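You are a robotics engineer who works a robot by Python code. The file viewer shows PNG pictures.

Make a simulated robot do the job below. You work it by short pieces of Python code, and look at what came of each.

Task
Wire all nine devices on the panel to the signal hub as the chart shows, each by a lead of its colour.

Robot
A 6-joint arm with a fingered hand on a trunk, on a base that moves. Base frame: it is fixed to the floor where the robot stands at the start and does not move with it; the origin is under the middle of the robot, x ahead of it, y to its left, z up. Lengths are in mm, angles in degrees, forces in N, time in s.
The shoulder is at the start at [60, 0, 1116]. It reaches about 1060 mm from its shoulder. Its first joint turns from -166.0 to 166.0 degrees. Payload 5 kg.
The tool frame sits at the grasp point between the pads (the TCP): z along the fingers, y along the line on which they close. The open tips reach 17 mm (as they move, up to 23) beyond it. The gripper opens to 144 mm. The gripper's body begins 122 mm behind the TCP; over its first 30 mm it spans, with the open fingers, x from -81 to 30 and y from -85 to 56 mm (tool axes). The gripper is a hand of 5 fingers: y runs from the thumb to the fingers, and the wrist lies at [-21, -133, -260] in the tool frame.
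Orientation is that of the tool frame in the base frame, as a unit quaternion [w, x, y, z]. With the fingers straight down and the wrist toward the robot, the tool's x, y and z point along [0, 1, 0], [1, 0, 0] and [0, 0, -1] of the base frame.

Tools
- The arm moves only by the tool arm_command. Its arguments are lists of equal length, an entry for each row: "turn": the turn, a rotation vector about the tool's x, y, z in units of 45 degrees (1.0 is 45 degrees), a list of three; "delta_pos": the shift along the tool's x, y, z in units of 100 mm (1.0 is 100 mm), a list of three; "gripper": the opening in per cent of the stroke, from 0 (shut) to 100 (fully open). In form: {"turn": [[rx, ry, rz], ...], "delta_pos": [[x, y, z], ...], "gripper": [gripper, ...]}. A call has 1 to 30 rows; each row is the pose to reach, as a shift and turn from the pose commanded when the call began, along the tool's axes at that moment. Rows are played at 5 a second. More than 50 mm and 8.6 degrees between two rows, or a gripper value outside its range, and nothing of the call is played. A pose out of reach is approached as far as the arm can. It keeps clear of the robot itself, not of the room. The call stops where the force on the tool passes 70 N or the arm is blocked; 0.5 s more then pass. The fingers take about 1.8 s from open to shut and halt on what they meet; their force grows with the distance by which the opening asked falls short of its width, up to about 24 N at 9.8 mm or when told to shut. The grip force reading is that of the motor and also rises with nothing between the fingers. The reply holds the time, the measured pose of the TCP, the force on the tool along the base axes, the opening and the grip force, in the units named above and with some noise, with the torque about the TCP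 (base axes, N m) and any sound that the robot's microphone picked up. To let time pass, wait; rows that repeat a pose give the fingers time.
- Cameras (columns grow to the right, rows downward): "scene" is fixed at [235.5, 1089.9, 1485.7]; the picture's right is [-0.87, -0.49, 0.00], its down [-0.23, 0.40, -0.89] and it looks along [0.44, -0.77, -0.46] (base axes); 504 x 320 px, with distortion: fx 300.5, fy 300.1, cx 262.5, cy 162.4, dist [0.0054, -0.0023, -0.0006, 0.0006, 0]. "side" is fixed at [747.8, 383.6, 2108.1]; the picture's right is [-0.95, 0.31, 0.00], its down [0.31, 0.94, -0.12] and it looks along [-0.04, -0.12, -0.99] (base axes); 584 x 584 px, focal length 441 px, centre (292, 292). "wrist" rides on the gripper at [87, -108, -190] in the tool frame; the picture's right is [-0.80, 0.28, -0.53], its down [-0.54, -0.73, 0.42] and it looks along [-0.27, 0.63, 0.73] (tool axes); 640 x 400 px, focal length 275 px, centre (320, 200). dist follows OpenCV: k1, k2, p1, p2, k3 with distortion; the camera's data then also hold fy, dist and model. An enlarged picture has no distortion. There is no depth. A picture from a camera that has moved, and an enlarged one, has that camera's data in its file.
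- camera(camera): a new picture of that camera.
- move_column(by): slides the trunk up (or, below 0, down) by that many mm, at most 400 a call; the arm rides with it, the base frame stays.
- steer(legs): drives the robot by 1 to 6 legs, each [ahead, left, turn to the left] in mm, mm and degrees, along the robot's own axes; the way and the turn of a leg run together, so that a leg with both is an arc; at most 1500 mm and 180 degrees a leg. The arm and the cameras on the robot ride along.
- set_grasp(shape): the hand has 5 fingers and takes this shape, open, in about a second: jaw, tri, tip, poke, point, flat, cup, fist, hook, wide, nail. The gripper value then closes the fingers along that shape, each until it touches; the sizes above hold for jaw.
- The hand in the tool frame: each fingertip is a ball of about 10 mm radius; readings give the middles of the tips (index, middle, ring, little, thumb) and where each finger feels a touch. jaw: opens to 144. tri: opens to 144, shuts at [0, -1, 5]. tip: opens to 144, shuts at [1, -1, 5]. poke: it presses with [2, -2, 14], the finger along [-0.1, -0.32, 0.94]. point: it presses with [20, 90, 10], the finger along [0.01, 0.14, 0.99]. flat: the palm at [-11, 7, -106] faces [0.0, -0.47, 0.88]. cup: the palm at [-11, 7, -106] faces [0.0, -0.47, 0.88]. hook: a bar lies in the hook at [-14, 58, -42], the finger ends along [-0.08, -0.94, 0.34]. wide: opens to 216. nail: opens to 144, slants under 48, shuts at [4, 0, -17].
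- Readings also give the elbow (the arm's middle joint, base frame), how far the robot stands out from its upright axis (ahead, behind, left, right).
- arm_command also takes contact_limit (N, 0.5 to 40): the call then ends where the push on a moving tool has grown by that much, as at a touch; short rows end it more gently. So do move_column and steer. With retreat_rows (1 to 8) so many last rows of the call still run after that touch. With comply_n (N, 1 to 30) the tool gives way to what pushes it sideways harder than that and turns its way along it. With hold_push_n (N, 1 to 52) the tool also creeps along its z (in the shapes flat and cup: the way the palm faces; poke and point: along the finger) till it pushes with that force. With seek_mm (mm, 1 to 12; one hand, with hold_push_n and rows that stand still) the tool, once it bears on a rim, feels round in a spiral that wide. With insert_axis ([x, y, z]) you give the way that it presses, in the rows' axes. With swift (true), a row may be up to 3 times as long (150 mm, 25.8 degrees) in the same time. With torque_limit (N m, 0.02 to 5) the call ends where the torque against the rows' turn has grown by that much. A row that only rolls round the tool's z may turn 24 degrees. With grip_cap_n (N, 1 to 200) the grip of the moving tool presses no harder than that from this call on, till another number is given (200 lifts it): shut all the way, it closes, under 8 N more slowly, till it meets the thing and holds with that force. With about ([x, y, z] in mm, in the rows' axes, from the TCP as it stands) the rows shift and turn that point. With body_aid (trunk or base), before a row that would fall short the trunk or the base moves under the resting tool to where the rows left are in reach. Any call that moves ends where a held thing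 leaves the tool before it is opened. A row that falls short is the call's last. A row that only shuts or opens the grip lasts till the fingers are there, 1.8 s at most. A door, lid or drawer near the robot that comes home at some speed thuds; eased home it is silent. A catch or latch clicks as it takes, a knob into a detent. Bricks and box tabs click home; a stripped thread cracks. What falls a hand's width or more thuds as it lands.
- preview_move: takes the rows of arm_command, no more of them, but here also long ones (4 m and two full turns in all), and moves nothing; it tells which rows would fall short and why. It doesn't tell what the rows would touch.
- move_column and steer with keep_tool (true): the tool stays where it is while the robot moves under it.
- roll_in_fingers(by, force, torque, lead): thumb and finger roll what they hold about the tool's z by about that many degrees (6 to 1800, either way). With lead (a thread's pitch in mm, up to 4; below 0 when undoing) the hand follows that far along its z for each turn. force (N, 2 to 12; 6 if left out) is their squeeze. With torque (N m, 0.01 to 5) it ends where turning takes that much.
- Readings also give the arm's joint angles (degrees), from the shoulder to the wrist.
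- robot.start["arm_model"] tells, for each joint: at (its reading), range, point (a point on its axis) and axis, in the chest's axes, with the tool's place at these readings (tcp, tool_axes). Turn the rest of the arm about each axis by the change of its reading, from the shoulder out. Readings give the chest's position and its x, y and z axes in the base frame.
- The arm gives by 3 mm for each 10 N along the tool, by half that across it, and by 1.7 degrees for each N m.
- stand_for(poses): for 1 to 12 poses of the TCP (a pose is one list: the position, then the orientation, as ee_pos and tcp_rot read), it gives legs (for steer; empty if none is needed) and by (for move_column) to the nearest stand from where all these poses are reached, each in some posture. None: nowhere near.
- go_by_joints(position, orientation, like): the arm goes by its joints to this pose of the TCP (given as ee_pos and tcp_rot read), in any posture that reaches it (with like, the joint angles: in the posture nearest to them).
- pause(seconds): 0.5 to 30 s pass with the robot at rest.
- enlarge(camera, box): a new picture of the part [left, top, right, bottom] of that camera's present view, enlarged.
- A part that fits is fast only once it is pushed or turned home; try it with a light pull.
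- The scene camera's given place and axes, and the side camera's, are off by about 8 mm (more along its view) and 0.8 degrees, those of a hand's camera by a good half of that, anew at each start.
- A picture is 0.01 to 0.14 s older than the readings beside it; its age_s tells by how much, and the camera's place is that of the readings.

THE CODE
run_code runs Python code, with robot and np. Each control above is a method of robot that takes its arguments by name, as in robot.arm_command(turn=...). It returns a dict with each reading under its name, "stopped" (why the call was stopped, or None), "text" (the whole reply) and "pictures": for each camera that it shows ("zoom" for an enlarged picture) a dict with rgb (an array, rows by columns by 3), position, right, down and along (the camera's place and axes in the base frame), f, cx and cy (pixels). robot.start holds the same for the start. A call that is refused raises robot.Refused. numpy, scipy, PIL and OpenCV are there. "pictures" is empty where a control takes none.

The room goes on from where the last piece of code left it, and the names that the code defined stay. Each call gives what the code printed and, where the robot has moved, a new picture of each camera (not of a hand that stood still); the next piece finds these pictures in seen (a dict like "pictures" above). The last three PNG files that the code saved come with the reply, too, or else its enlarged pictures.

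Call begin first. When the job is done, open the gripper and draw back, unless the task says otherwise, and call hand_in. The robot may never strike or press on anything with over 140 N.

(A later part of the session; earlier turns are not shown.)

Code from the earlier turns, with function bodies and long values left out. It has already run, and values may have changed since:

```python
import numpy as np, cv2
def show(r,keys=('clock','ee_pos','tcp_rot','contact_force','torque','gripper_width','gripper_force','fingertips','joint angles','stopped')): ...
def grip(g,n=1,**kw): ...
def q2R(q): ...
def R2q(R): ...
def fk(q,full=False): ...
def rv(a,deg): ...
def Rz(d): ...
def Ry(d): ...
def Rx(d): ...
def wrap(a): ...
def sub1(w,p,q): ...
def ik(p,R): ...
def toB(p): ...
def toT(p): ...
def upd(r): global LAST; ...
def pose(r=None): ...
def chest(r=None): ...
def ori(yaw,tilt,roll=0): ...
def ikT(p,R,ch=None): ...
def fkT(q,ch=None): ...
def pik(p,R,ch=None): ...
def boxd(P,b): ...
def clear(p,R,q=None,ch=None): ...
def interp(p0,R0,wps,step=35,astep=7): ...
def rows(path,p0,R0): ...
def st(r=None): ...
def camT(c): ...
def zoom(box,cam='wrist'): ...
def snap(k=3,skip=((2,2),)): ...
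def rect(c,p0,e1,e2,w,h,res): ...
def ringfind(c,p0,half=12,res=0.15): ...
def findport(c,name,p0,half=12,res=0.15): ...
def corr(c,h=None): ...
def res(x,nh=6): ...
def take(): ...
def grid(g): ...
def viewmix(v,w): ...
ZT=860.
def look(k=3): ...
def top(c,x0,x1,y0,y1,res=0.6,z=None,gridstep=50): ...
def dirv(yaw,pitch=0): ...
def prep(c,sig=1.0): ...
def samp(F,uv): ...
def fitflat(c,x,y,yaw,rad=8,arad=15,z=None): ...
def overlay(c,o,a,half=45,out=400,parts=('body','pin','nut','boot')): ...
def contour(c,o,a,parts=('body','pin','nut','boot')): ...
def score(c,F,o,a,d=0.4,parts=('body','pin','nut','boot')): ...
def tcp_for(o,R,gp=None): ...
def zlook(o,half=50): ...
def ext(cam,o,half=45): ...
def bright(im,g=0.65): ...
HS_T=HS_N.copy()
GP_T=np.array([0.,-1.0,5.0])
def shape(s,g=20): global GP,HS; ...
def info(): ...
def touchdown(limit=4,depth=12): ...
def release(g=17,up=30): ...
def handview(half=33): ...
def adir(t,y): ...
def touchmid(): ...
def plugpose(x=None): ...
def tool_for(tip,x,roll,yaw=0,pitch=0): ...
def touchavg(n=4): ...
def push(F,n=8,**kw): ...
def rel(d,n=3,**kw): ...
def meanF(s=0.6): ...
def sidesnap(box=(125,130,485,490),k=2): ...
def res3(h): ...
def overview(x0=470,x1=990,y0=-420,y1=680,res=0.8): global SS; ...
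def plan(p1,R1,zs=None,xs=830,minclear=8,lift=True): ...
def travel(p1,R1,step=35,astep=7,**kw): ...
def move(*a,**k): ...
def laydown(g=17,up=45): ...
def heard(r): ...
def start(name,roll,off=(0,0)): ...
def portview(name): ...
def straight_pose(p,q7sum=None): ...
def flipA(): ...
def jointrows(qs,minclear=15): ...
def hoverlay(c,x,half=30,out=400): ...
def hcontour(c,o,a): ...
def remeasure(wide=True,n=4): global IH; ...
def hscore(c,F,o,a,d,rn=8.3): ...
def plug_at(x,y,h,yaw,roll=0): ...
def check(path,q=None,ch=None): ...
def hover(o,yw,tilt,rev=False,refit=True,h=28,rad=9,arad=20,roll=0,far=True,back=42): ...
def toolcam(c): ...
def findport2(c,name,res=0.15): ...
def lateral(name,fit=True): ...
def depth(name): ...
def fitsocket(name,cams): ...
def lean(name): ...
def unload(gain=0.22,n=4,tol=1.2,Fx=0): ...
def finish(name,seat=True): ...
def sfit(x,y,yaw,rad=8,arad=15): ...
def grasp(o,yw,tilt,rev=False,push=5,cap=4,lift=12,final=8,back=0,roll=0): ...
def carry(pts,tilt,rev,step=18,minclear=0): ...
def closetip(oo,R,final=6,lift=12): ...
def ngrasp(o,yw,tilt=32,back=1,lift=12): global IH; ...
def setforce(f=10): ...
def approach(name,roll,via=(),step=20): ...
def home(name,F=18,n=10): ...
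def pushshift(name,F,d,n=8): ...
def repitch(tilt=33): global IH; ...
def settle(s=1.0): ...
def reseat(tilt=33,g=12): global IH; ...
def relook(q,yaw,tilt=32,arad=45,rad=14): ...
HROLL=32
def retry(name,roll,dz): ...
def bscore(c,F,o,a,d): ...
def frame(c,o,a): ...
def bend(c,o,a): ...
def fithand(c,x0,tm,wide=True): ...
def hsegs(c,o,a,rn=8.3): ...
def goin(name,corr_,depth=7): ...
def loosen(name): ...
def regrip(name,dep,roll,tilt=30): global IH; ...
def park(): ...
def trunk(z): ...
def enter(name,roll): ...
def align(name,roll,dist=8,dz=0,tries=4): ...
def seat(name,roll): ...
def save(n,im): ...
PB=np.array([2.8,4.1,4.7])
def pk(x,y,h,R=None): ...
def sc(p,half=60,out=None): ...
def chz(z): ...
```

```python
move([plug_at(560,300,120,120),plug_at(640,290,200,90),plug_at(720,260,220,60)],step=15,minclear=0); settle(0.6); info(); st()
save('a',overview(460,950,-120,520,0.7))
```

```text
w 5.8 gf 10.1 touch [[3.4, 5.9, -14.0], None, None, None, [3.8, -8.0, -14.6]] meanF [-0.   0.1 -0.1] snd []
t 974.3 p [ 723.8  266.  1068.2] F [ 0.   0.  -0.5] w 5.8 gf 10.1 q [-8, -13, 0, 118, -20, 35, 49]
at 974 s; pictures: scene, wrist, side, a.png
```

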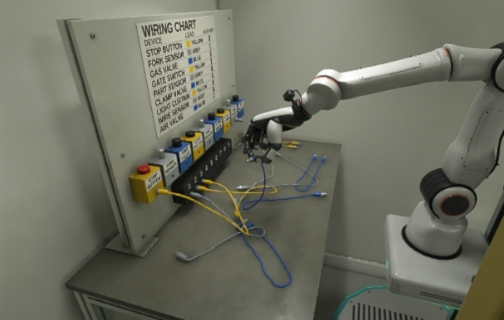

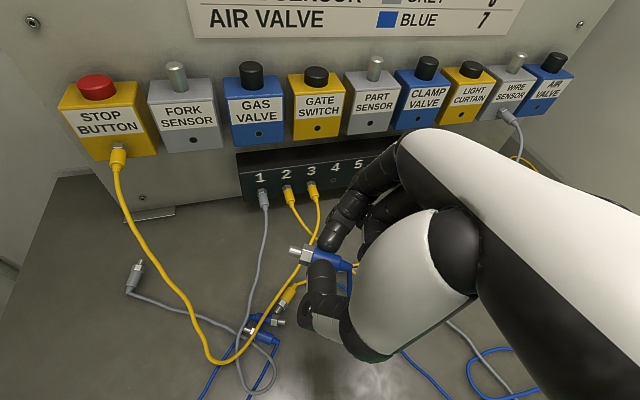

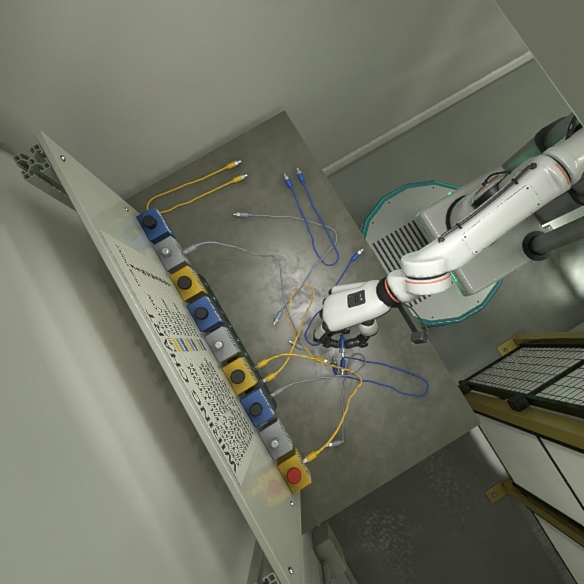

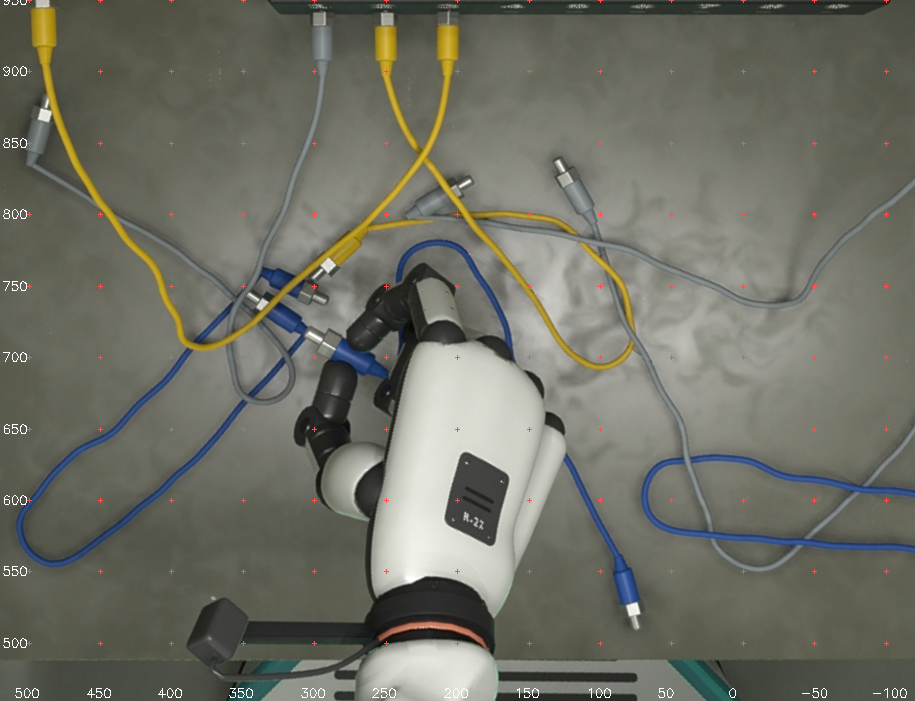

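```python
name='h4'; roll=HROLL
move([plug_at(800,220,230,30,10),plug_at(830,180,220,10,20)],step=15,minclear=0); settle(0.5); info()
i0=sc([730,180,920],170)
move([plug_at(820,148,150,-5,roll),plug_at(820,148,115,-5,roll)],step=15,minclear=0); settle(0.6); info(); st()
i1=sc([730,180,920],170)
save('b',np.vstack([i0,i1]))
save('a',overview(460,950,-120,520,0.7))
```

```text
w 5.8 gf 10.0 touch [[3.4, 5.2, -14.7], None, None, None, [3.1, -8.2, -13.8]] meanF [-0.1  0.1 -0.2] snd []
  w 5.8 gf 10.3 touch [[4.8, 4.9, -13.4], None, None, None, [3.6, -8.2, -14.1]] meanF [ 0.1  0.2 -0.1] snd []
t 981.1 p [827.1 150.3 961.6] F [-0.2 -0.1 -0.1] w 5.8 gf 10.3 q [0, 14, 0, 98, -29, 58, 105]
at 981 s; pictures: scene, wrist, side, b.png, a.png
```

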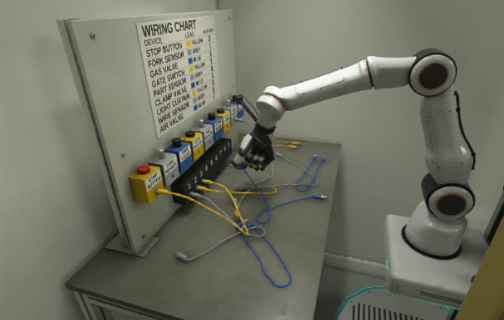

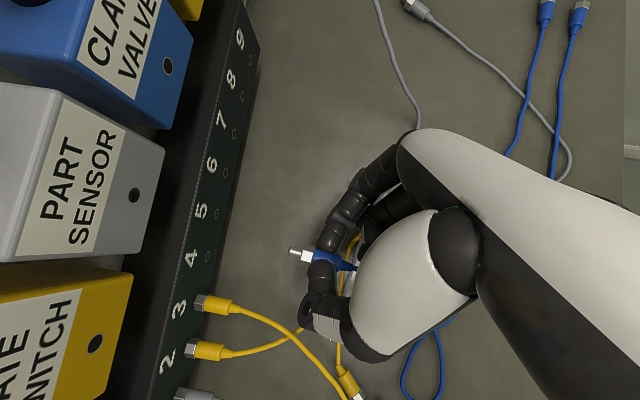

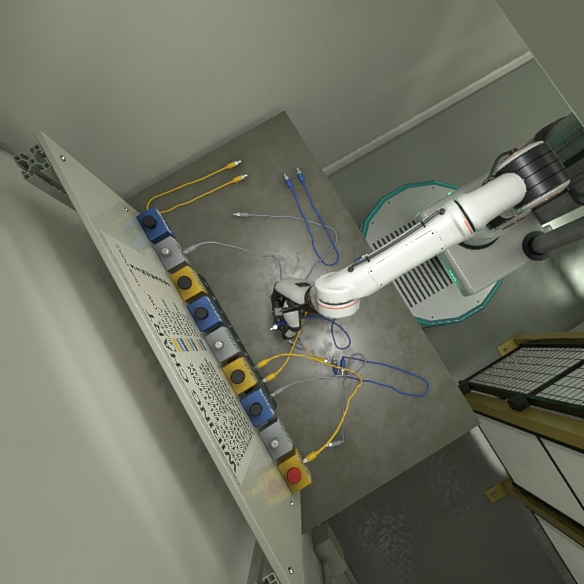

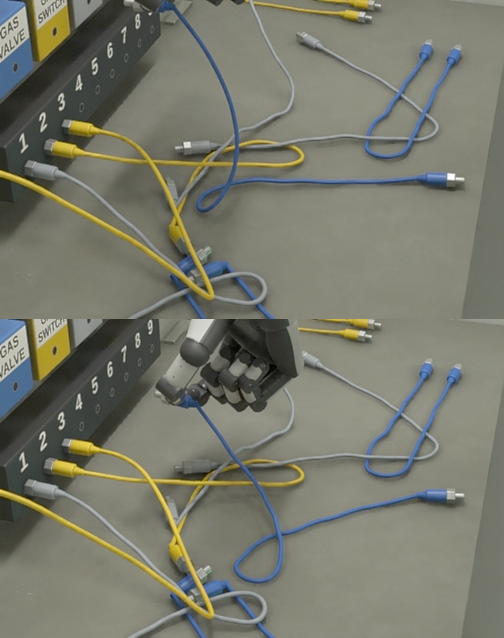

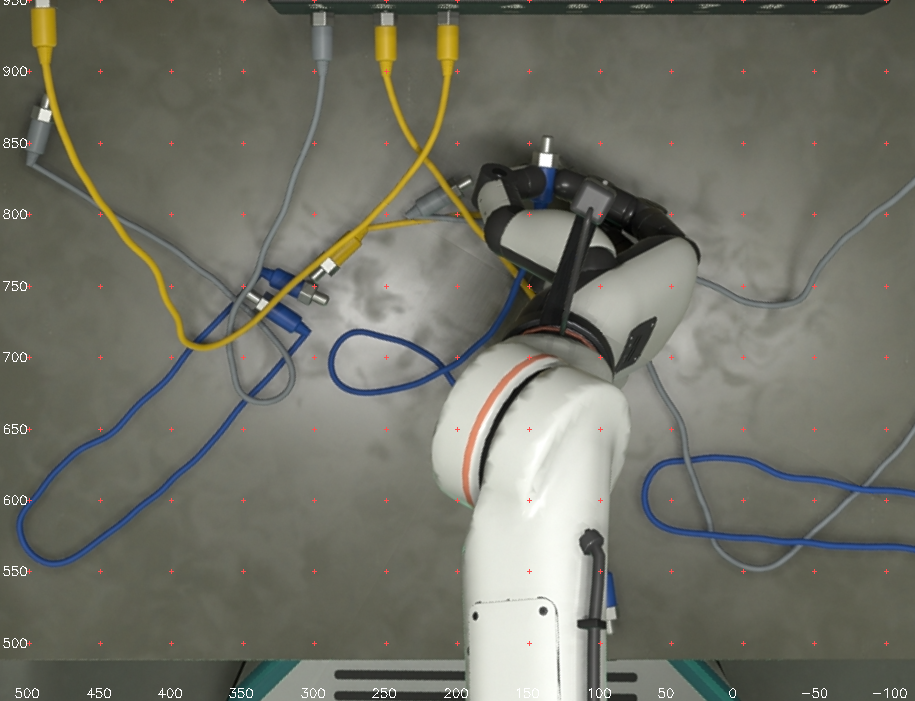

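```python
im0=approach(name,roll)
ok,ims=enter(name,roll); print(ok); info()
save('a',im0); save('b',np.hstack(ims) if ims else im0); save('c',portview(name))
```

```text
bend 1.2 +- 0.7 k 0.61 in hand [  1.11  -1.88 -12.98  24.65  -3.97] 1.01 touch [  3.9   -1.65 -13.95] 13.1 w 5.8 9.7
  bend 1.4 +- 0.7 k 0.71 in hand [  1.08  -1.85 -12.92  24.42  -3.99] 1.03 touch [  3.9   -1.75 -13.9 ] 12.7 w 5.8 10.0
 lateral -1.44 along [-0.    1.    0.08] score 0.45 port seen [ 0.   -1.07 11.45] tip [-7.6  -1.62  0.87] dir [ 1.   -0.    0.01]
after [5.17 0.21 0.31] F [-1.73  0.22 -0.05] stopped []
 deepen [ 8.11 -0.28 -1.44] [-8.54  1.25  1.3 ] []
True
  w 5.6 gf 15.8 touch [[4.1, 4.9, -12.4], None, None, None, [5.9, -8.8, -12.6]] meanF [-5.3  1.1  1. ] snd []
at 991 s; pictures: scene, wrist, side, a.png, b.png, c.png
```

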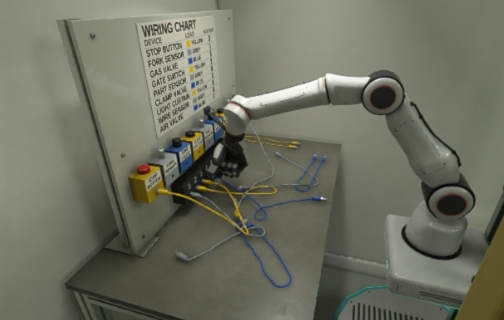

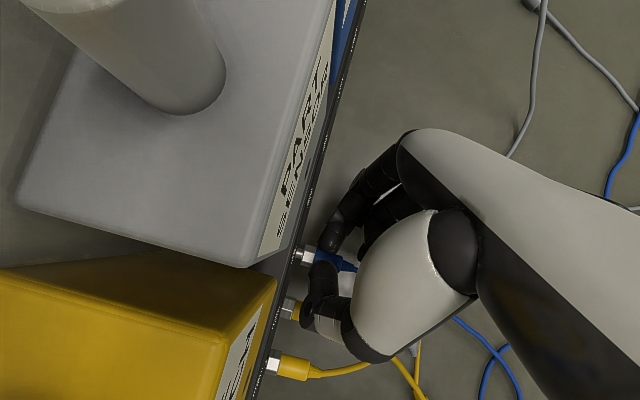

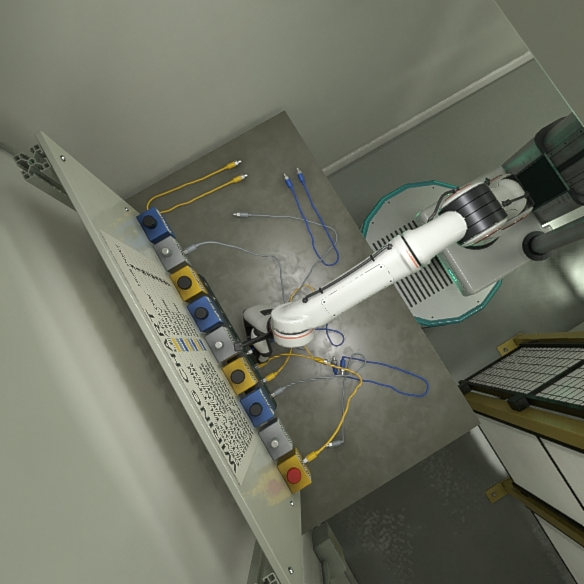

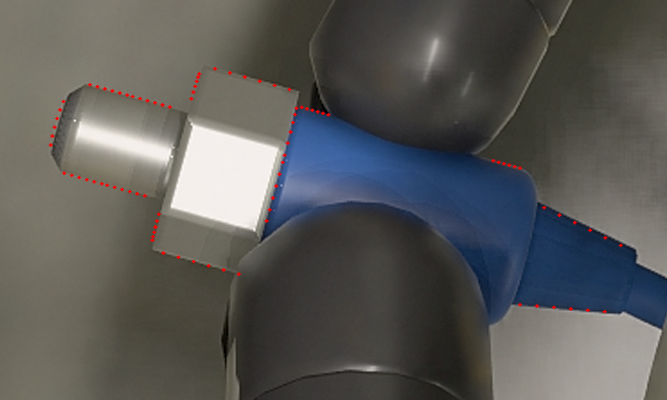

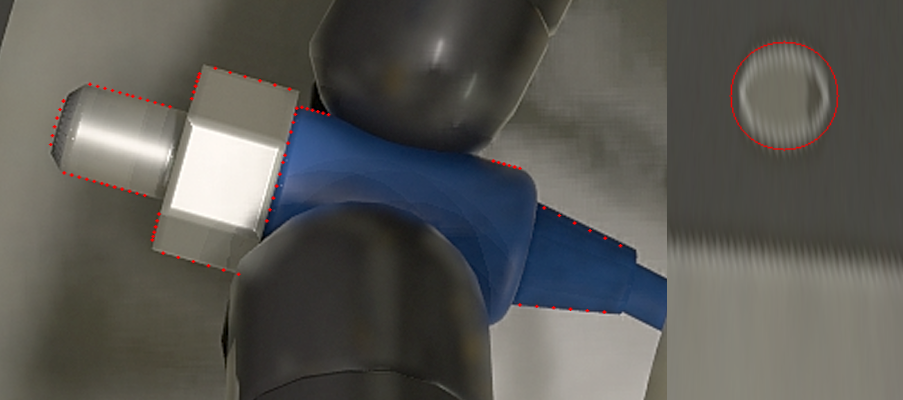

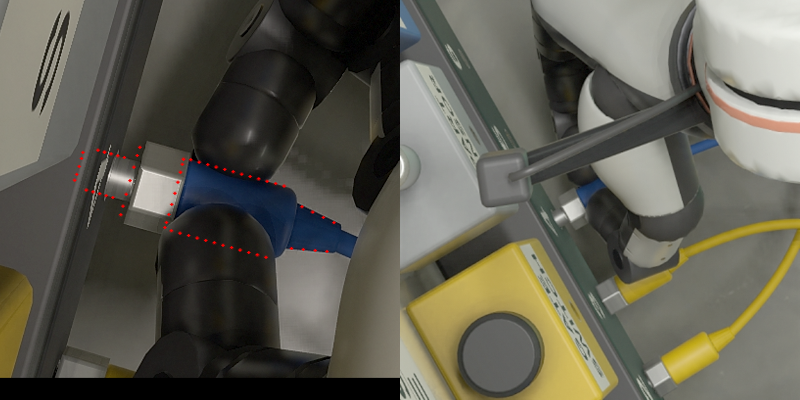

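```python
sn=seat(name,roll); print('snap',sn)
save('c',portview(name))
if sn: print(finish(name,seat=False))
```

```text
push [13.78 -0.03 -0.08] [-22.95   0.15   2.1 ] ['heard: snap'] None
  w 5.6 gf 24.3 touch [[5.9, 4.9, -10.1], None, None, None, [6.3, -7.9, -11.3]] meanF [-21.3   0.3   1.4] snd ['heard: snap']
snap True
 pull [ 4.68 -1.06 -0.35] moved -1.7 FAST
True
at 1002 s; pictures: scene, wrist, side, c.png
```

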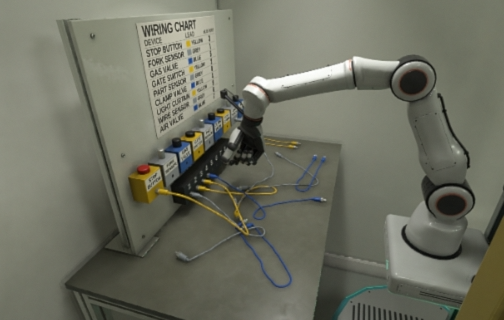

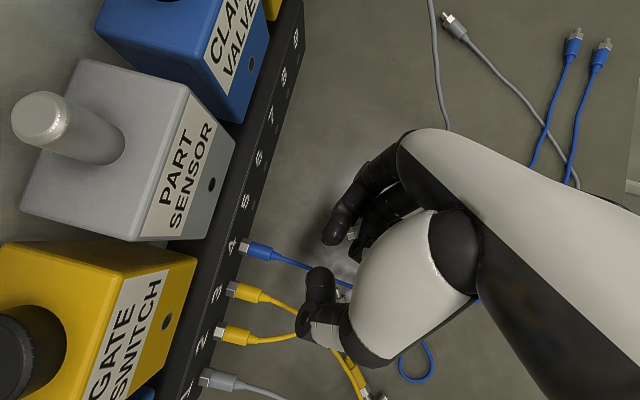

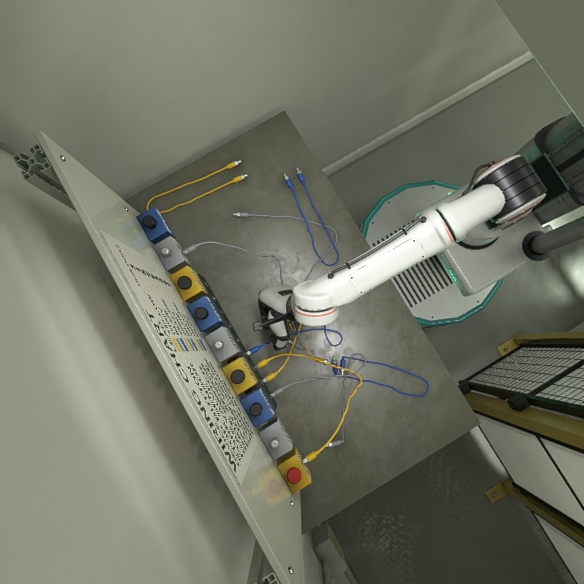

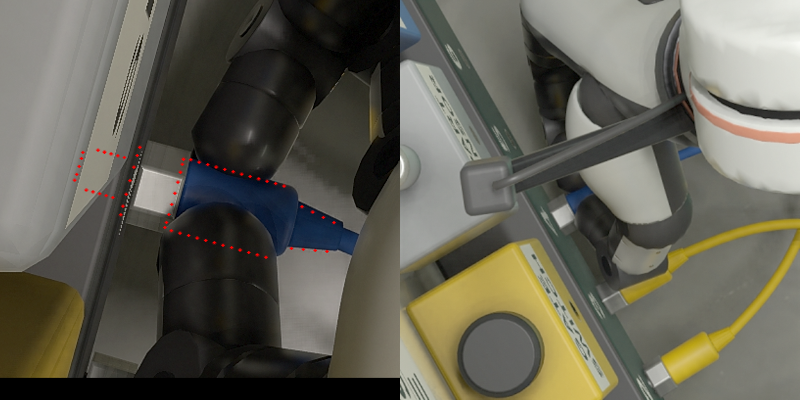

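```python
travel([720,170,1010],ori(70,10)); v=look()
save('a',top(v,600,920,150,540,0.4))
save('b',sc([750,330,890],110))
```

```text
at 1007 s; pictures: scene, wrist, side, a.png, b.png
```

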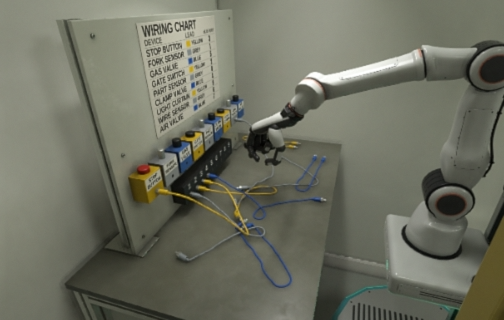

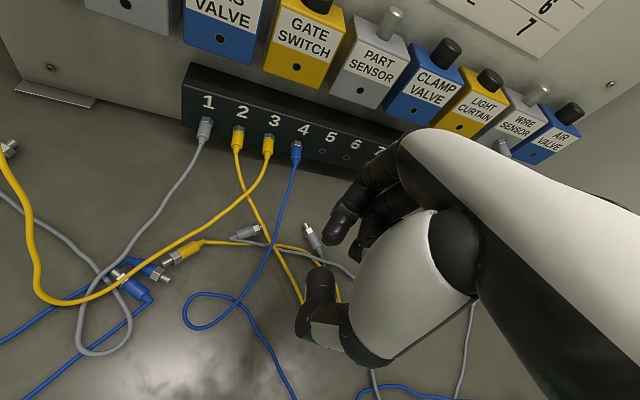

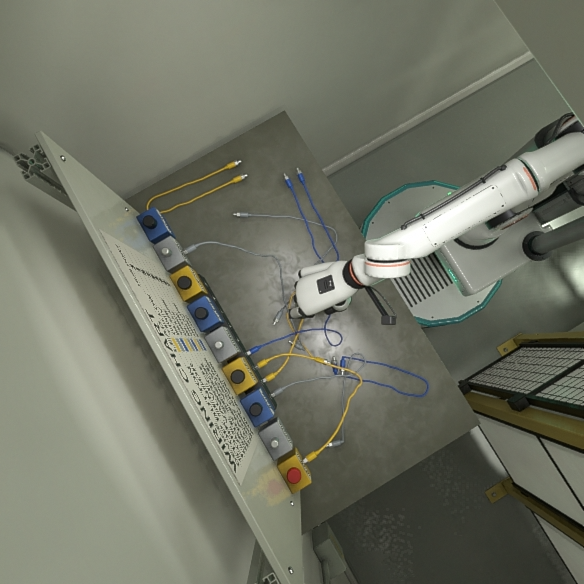

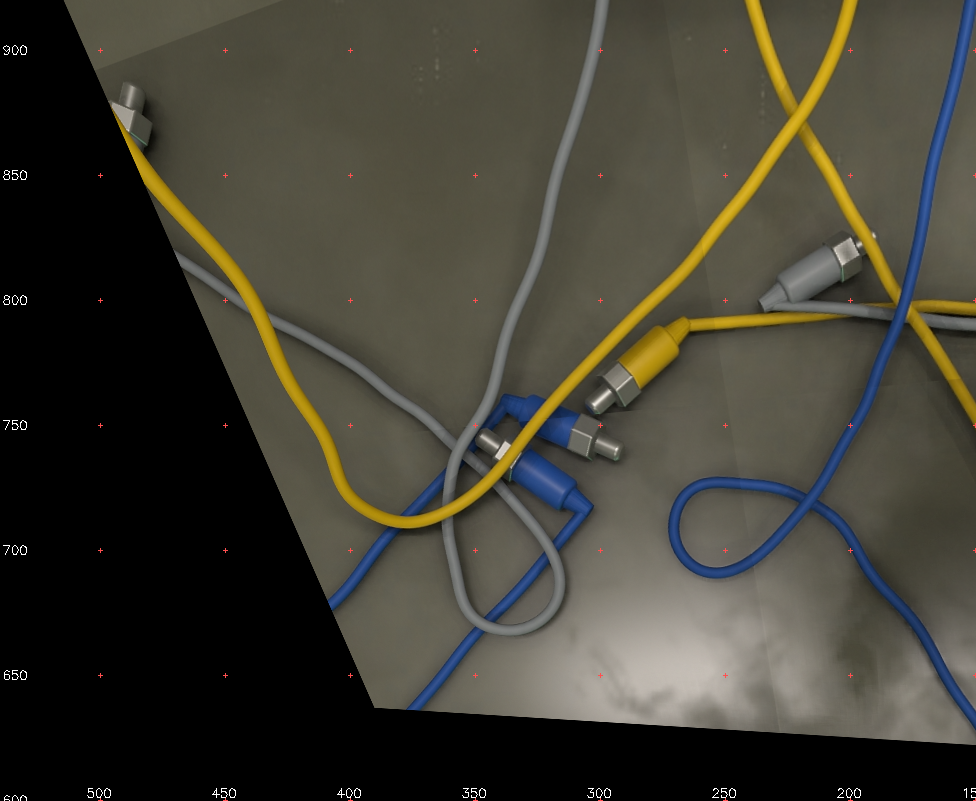

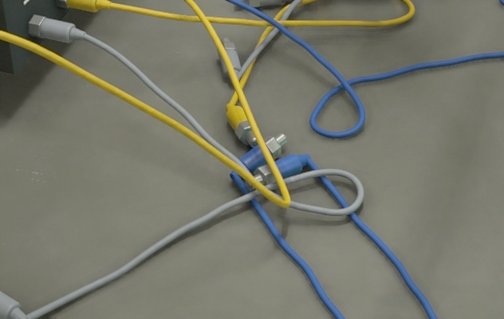

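```python
Rk=ori(115,0)
travel([600,460,980],Rk)
upd(robot.set_grasp(shape='poke')); HS,GP=HS_T,GP_T
move([pk(590,472,35)],step=20,minclear=-20); settle(0.6)
move([pk(590,472,7)],step=2,force=True,contact_limit=2.5); settle(0.5)
p,R=pose(); b=p+R@PB; print('ball',b,b[2]-ZT,meanF())
save('a',sc([580,480,870],70))
print(check(interp(p,R,[pk(510,590,11)])))
```

```text
ball [590.14 473.81 871.49] 11.490188256239435 [-0.16  0.24  0.28]
{'ok': True, 'margin': 18, 'jump': 9, 'q6': 22, 'clear': (21.7, 'table', 0), 'q': array([-57.,   3.,   0., 124., -52.,  31.,  59.])}
at 1019 s; pictures: scene, wrist, side, a.png
```

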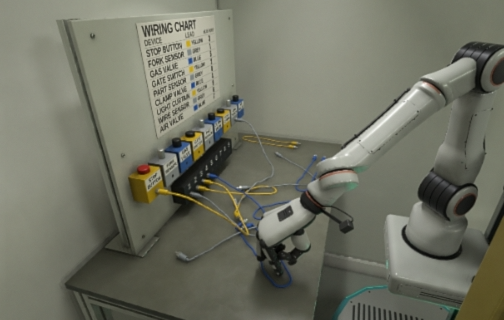

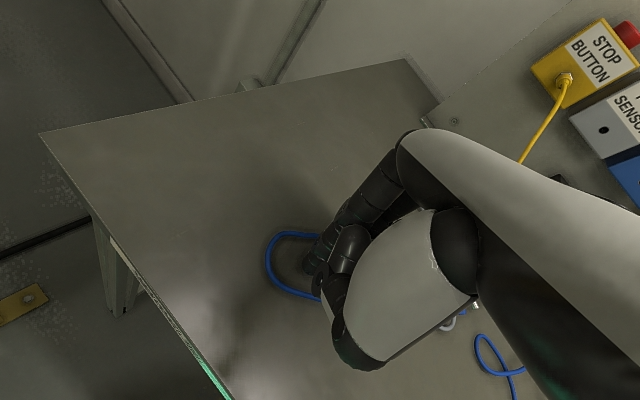

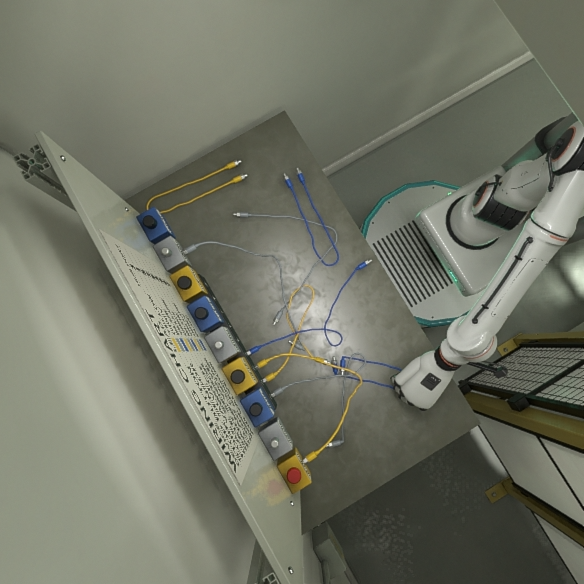

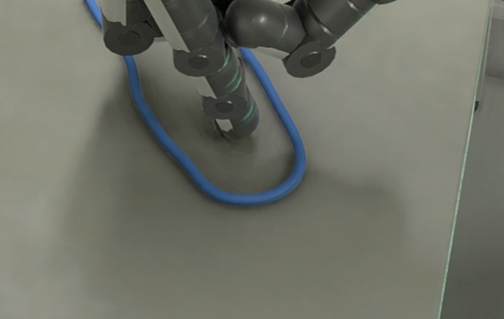

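```python
ims=[]
for x,y in ((562,495),(535,535),(515,575)):
    move([pk(x,y,10.6)],step=4,force=True,contact_limit=6); settle(0.5); st(); ims.append(sc([660,430,870],150))
save('a',np.vstack(ims))
```

```text
t 1022.0 p [560.2 490.  876.3] F [ 1.8 -1.   4.7] w 0.2 gf 0.1 q [-42, -3, 0, 130, -37, 22, 38]
t 1025.2 p [539.1 519.9 875.8] F [-0.8 -0.9  3.4] w 0.2 gf 0.0 q [-48, -2, 0, 129, -44, 25, 48]
t 1029.4 p [513.6 570.8 876.3] F [1.2 0.1 2.1] w 0.2 gf 0.1 q [-55, 2, 0, 126, -51, 30, 57]
at 1029 s; pictures: scene, wrist, side, a.png
```

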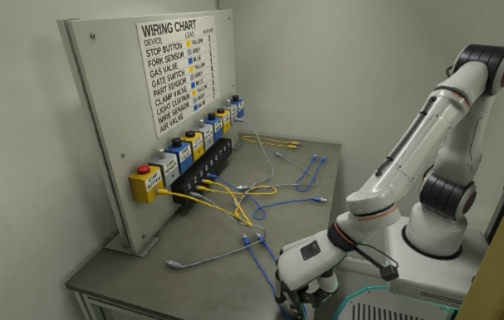

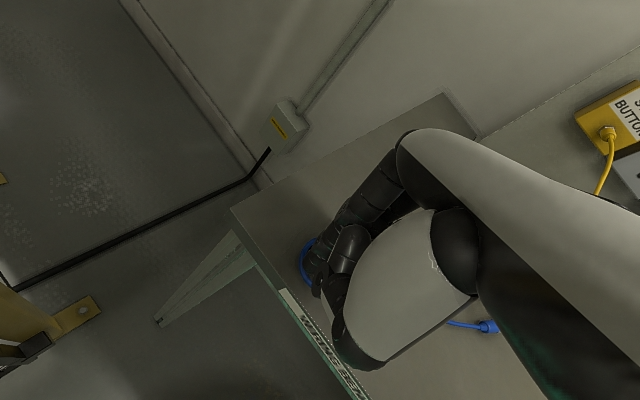

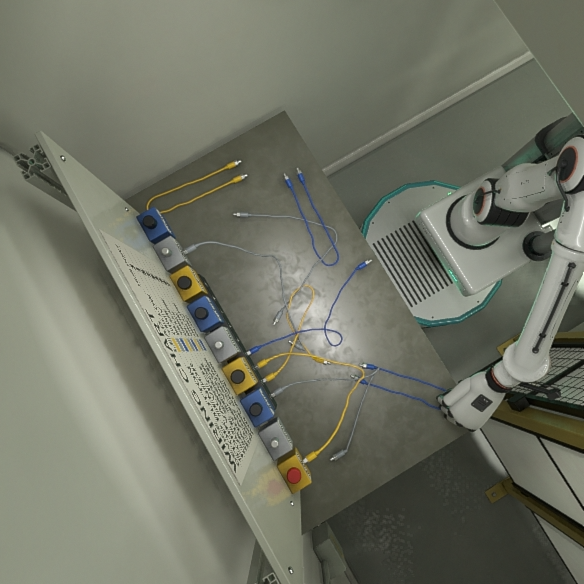

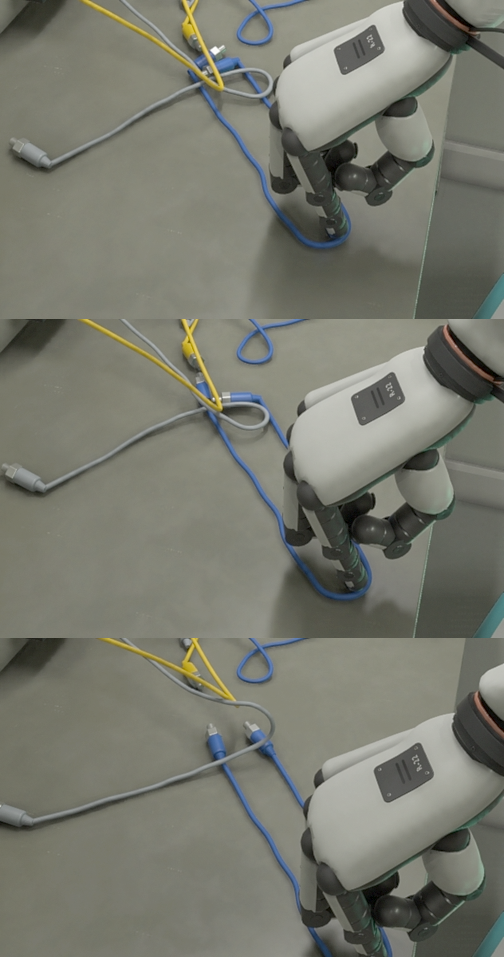

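```python
R2=ori(130,0)
p,R=pose(); print(check(interp(p,R,[pk(512,625,10.8,R2)])))
move([pk(512,625,10.8,R2)],step=4,astep=2,minclear=10,contact_limit=6); settle(0.5); st()
move([pk(520,612,12,R2),pk(520,612,60,R2),pk(600,450,130,ori(100,0))],step=20,minclear=5)
shape('nail',15)
travel([680,290,1010],ori(80,10)); v=look()
save('a',top(v,480,920,250,660,0.5))
```

```text
{'ok': True, 'margin': 23, 'jump': 10, 'q6': 22, 'clear': (21.5, 'table', 0), 'q': array([-55.,   6.,   0., 120., -32.,  22.,  31.])}
t 1032.6 p [509.7 604.6 876. ] F [-2.2 -1.5  6.5] w 0.2 gf 0.1 q [-55, 4, 0, 122, -40, 23, 40]
at 1043 s; pictures: scene, wrist, side, a.png
```

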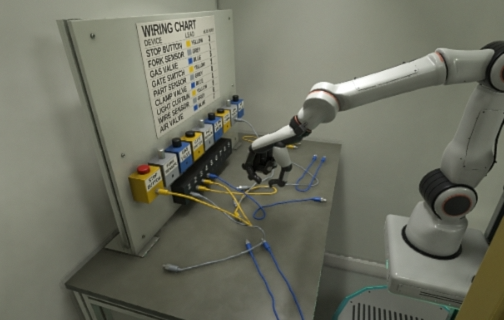

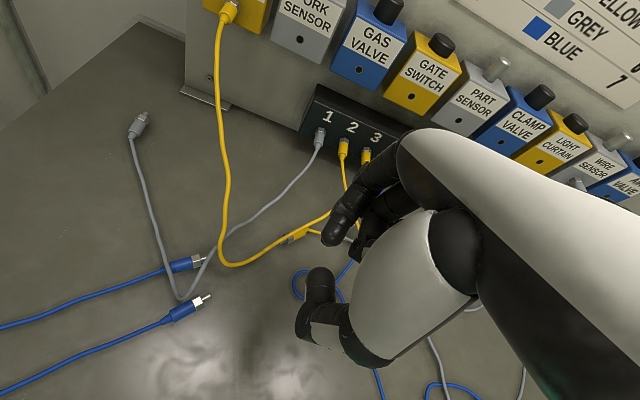

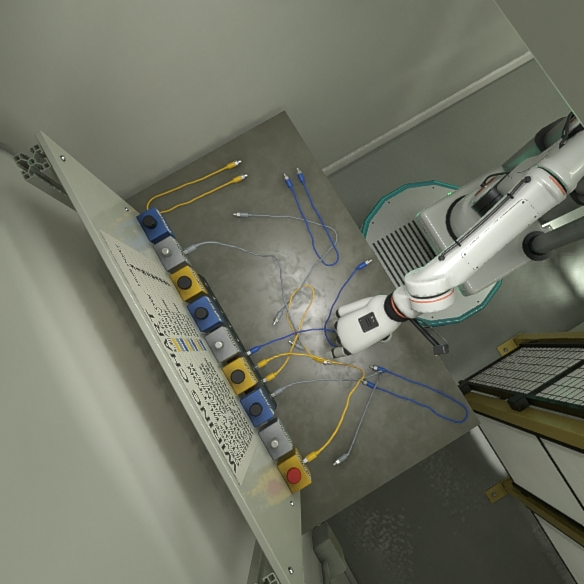

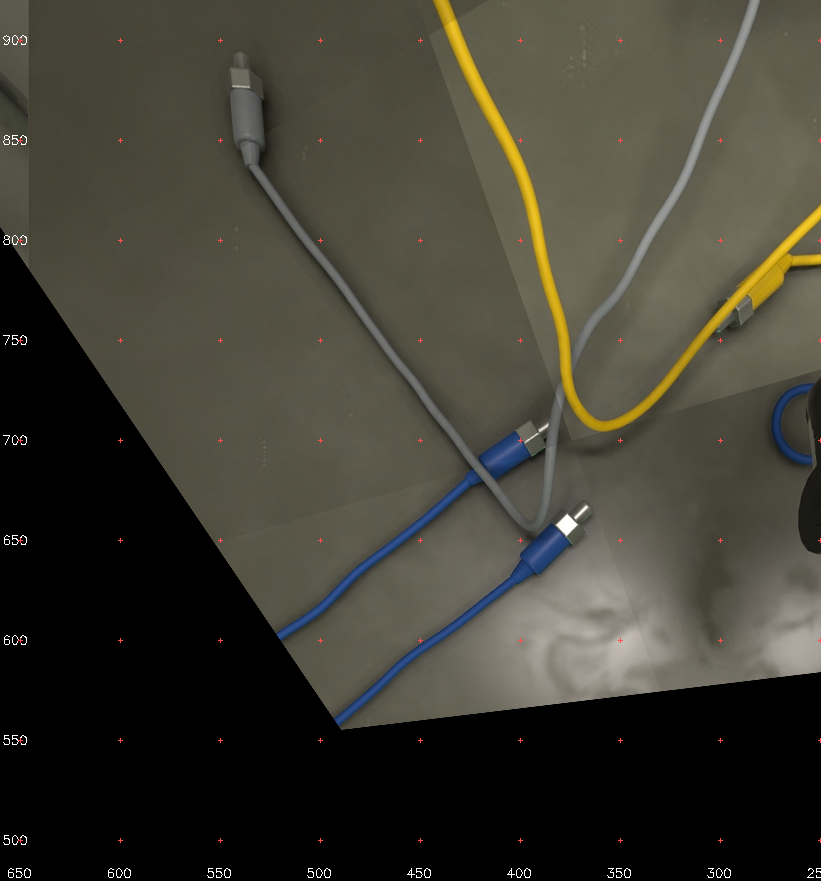

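```python
o,yw,_=fitflat(v,862,537,5,8,15); print(o,yw)
R=ori(yw,31); print(pik(tcp_for(o,R),R),clear(tcp_for(o,R),R))
R1=ori(yw+15,31)
travel([700,550,1000],R1)
move([(tcp_for(o+[-60,10,70],R),R)],step=25)
o,yw,im=hover(o,yw,31,far=False)
save('a',im); st()
```

```text
[859.1  536.31 867.5 ] 5.137938763081902
[([-43, 58, 51, -77, 95, 122], 49), ([-43, 58, 51, 161, -95, 0], 3)] (-1.5, 'table', 3)
fit [859.43 536.29 867.5 ] 1.6 0.72
t 1050.4 p [820.6 533.  879.9] F [ 0.3 -0.1  0.1] w 22.3 gf 0.1 q [-45, 48, 0, 63, -76, 95, 126]
at 1050 s; pictures: scene, wrist, side, a.png
```

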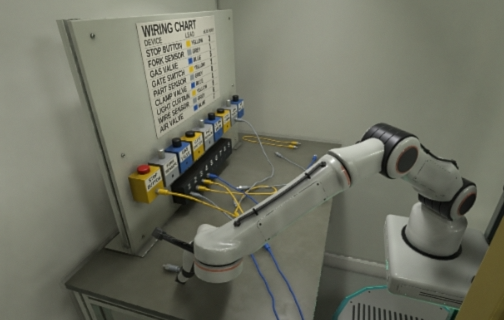

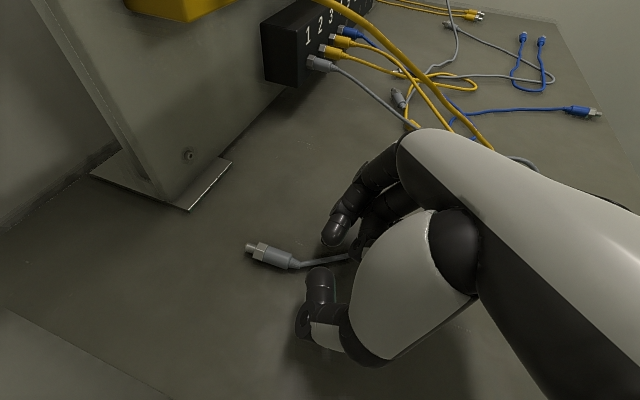

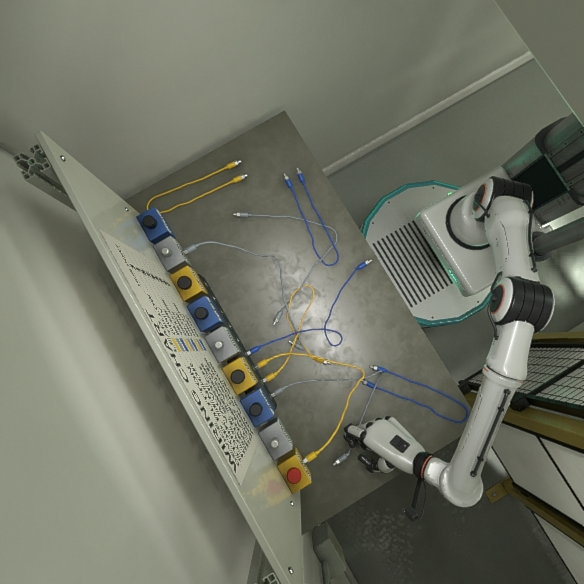

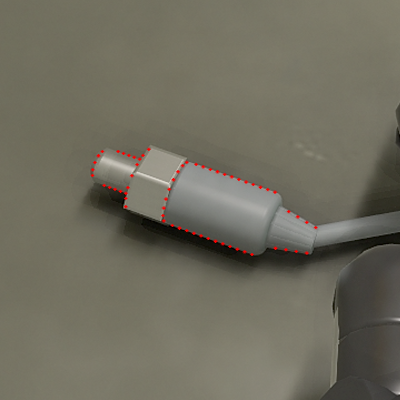

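```python
ok=ngrasp(o,yw,tilt=31,back=1); print(ok)
if ok:
    print(setforce()); save('a',remeasure(n=3))
```

```text
pinch centre [856.87 534.87 872.26] err [-1.6  -1.35] [[-2.9, 13.7, -7.2], None, None, None, [-3.9, -24.8, -7.3]]
  w 6.4 gf 9.0 touch [[2.7, 5.5, -13.5], None, None, None, [1.8, -8.8, -15.2]] meanF [ 0.1  0.  -0. ] snd []
True
9.0
  bend -1.7 +- 0.7 k 0.06 in hand [  3.61  -2.23 -12.23  27.9   -5.32] 0.89 touch [  2.65  -1.4  -14.95] 13.4 w 6.4 9.1
at 1064 s; pictures: scene, wrist, side, a.png
```

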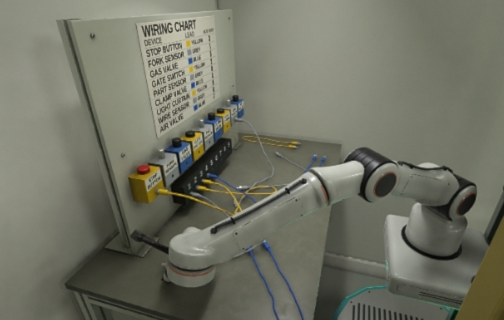

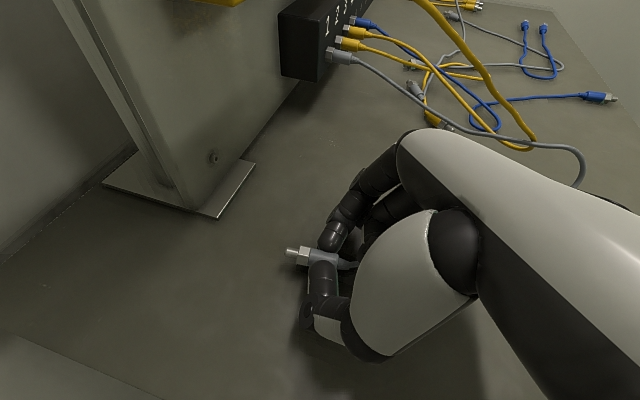

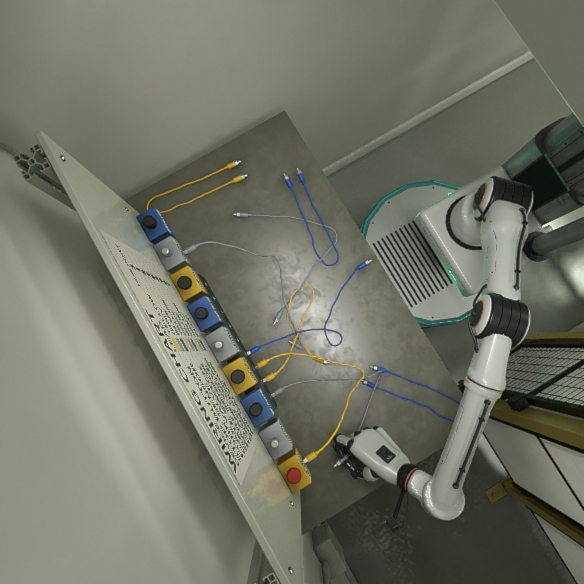

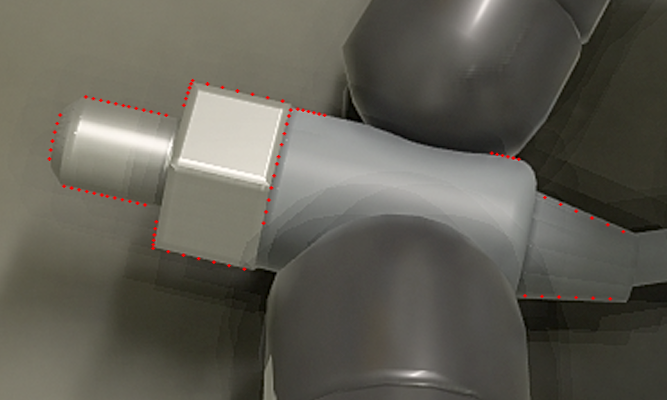

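```python
name='d2'; roll=15
p,R=pose()
move([(p+[-20,0,45],R),plug_at(770,530,170,10,5),plug_at(760,450,220,10,15),plug_at(790,365,215,0,15)],step=18,minclear=0); settle(0.5); info(); st()
i0=sc([790,390,950],170)
im0=approach(name,roll); st()
save('a',im0); save('b',np.vstack([i0,sc([790,390,950],170)]))
```

```text
w 6.7 gf 8.5 touch [[3.0, 5.7, -13.6], None, None, None, [2.8, -8.0, -14.9]] meanF [ 0.2 -0.4 -0.3] snd []
t 1069.6 p [ 791.8  367.  1063.6] F [-0.2  0.1 -0.7] w 6.7 gf 8.5 q [-30, 20, 0, 76, -63, 98, 111]
  bend -2.5 +- 0.7 k 0.09 in hand [  3.52  -2.04 -11.73  28.13  -3.96] 0.83 touch [  2.85  -1.55 -14.4 ] 12.9 w 6.7 9.1
t 1072.9 p [ 884.7  369.1 1032.3] F [-0.3 -0.3 -0.5] w 6.7 gf 9.1 q [-26, 36, 0, 57, -62, 98, 107]
at 1073 s; pictures: scene, wrist, side, a.png, b.png
```

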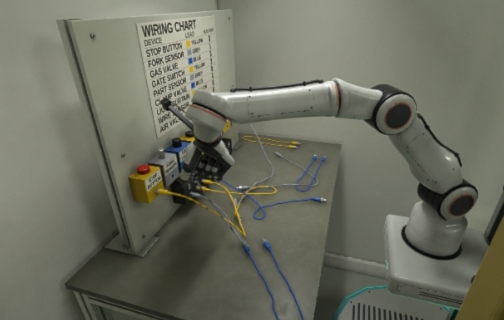

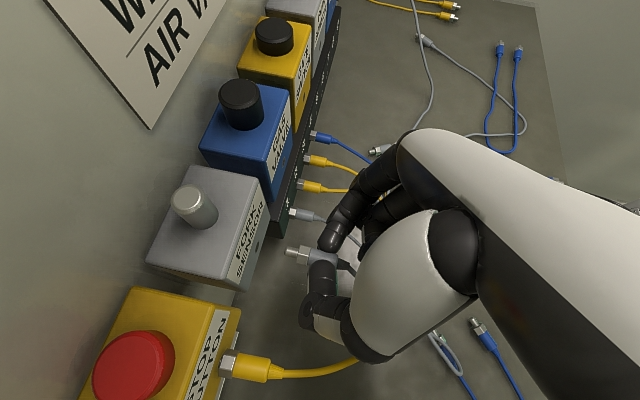

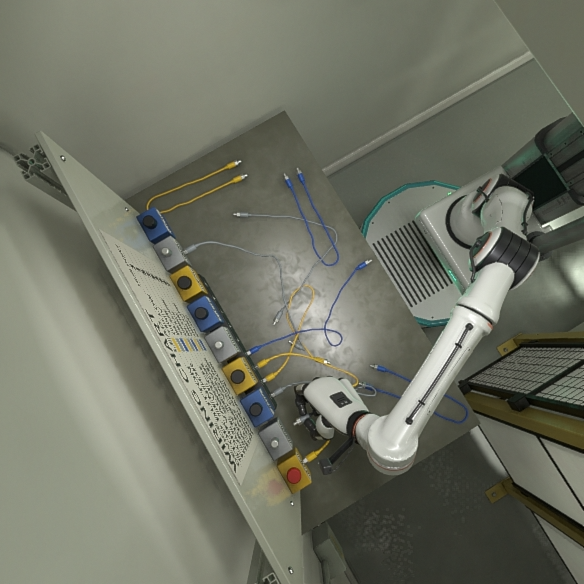

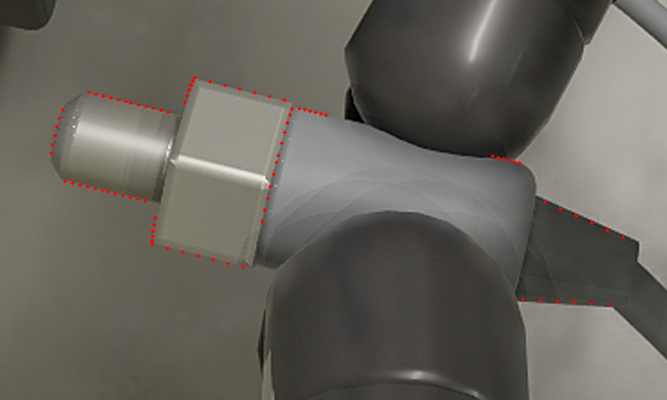

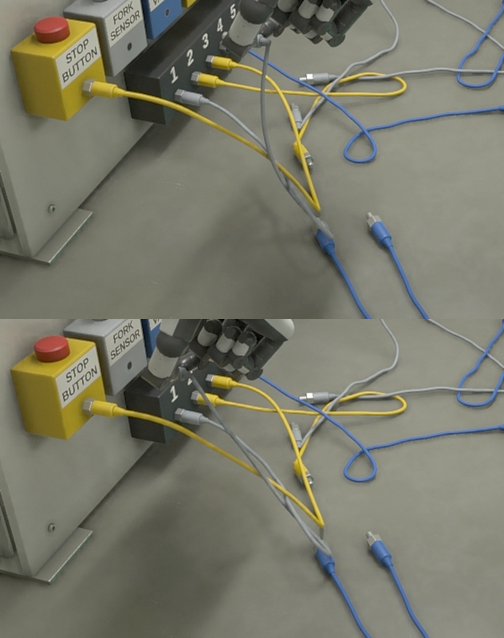

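```python
def insert(name,roll):
    ok,ims=enter(name,roll); print('entered',ok); info()
    out=[np.hstack(ims)] if ims else []
    if ims: save('b',out[0])
    if not ok: save('c',portview(name)); return False
    sn=seat(name,roll); print('snap',sn)
    save('c',portview(name))
    if sn: return finish(name,seat=False)
    return False
print(insert(name,roll))
```

```text
bend -2.8 +- 0.7 k 0.08 in hand [  3.49  -2.   -11.68  28.27  -3.81] 0.87 touch [  2.75  -1.2  -14.4 ] 12.2 w 6.7 8.7
 lateral -0.59 along [ 0.    0.97 -0.22] score 0.92 port seen [0.   2.09 0.85] tip [-9.55  1.63  1.52] dir [ 1. -0.  0.]
after [ 4.45  0.87 -1.93] F [ 0.35 -0.33  0.29] stopped []
 deepen [ 7.58  0.85 -1.51] [-7.84  0.27  0.2 ] []
entered True
  w 6.9 gf 16.1 touch [[2.8, 5.5, -14.7], None, None, None, [2.8, -8.1, -13.0]] meanF [-6.3 -0.2  0.3] snd []
 push [15.94  1.33 -0.18] [-22.45  -4.79   0.  ] ['heard: snap'] None
  w 6.4 gf 23.4 touch [[4.1, 5.7, -11.3], None, None, None, [2.7, -6.7, -12.7]] meanF [-18.9  -3.5  -0.3] snd ['heard: snap']
snap True
 pull [ 5.77 -0.8   1.42] moved -3.2 FAST
True
at 1093 s; pictures: scene, wrist, side, b.png, c.png
```

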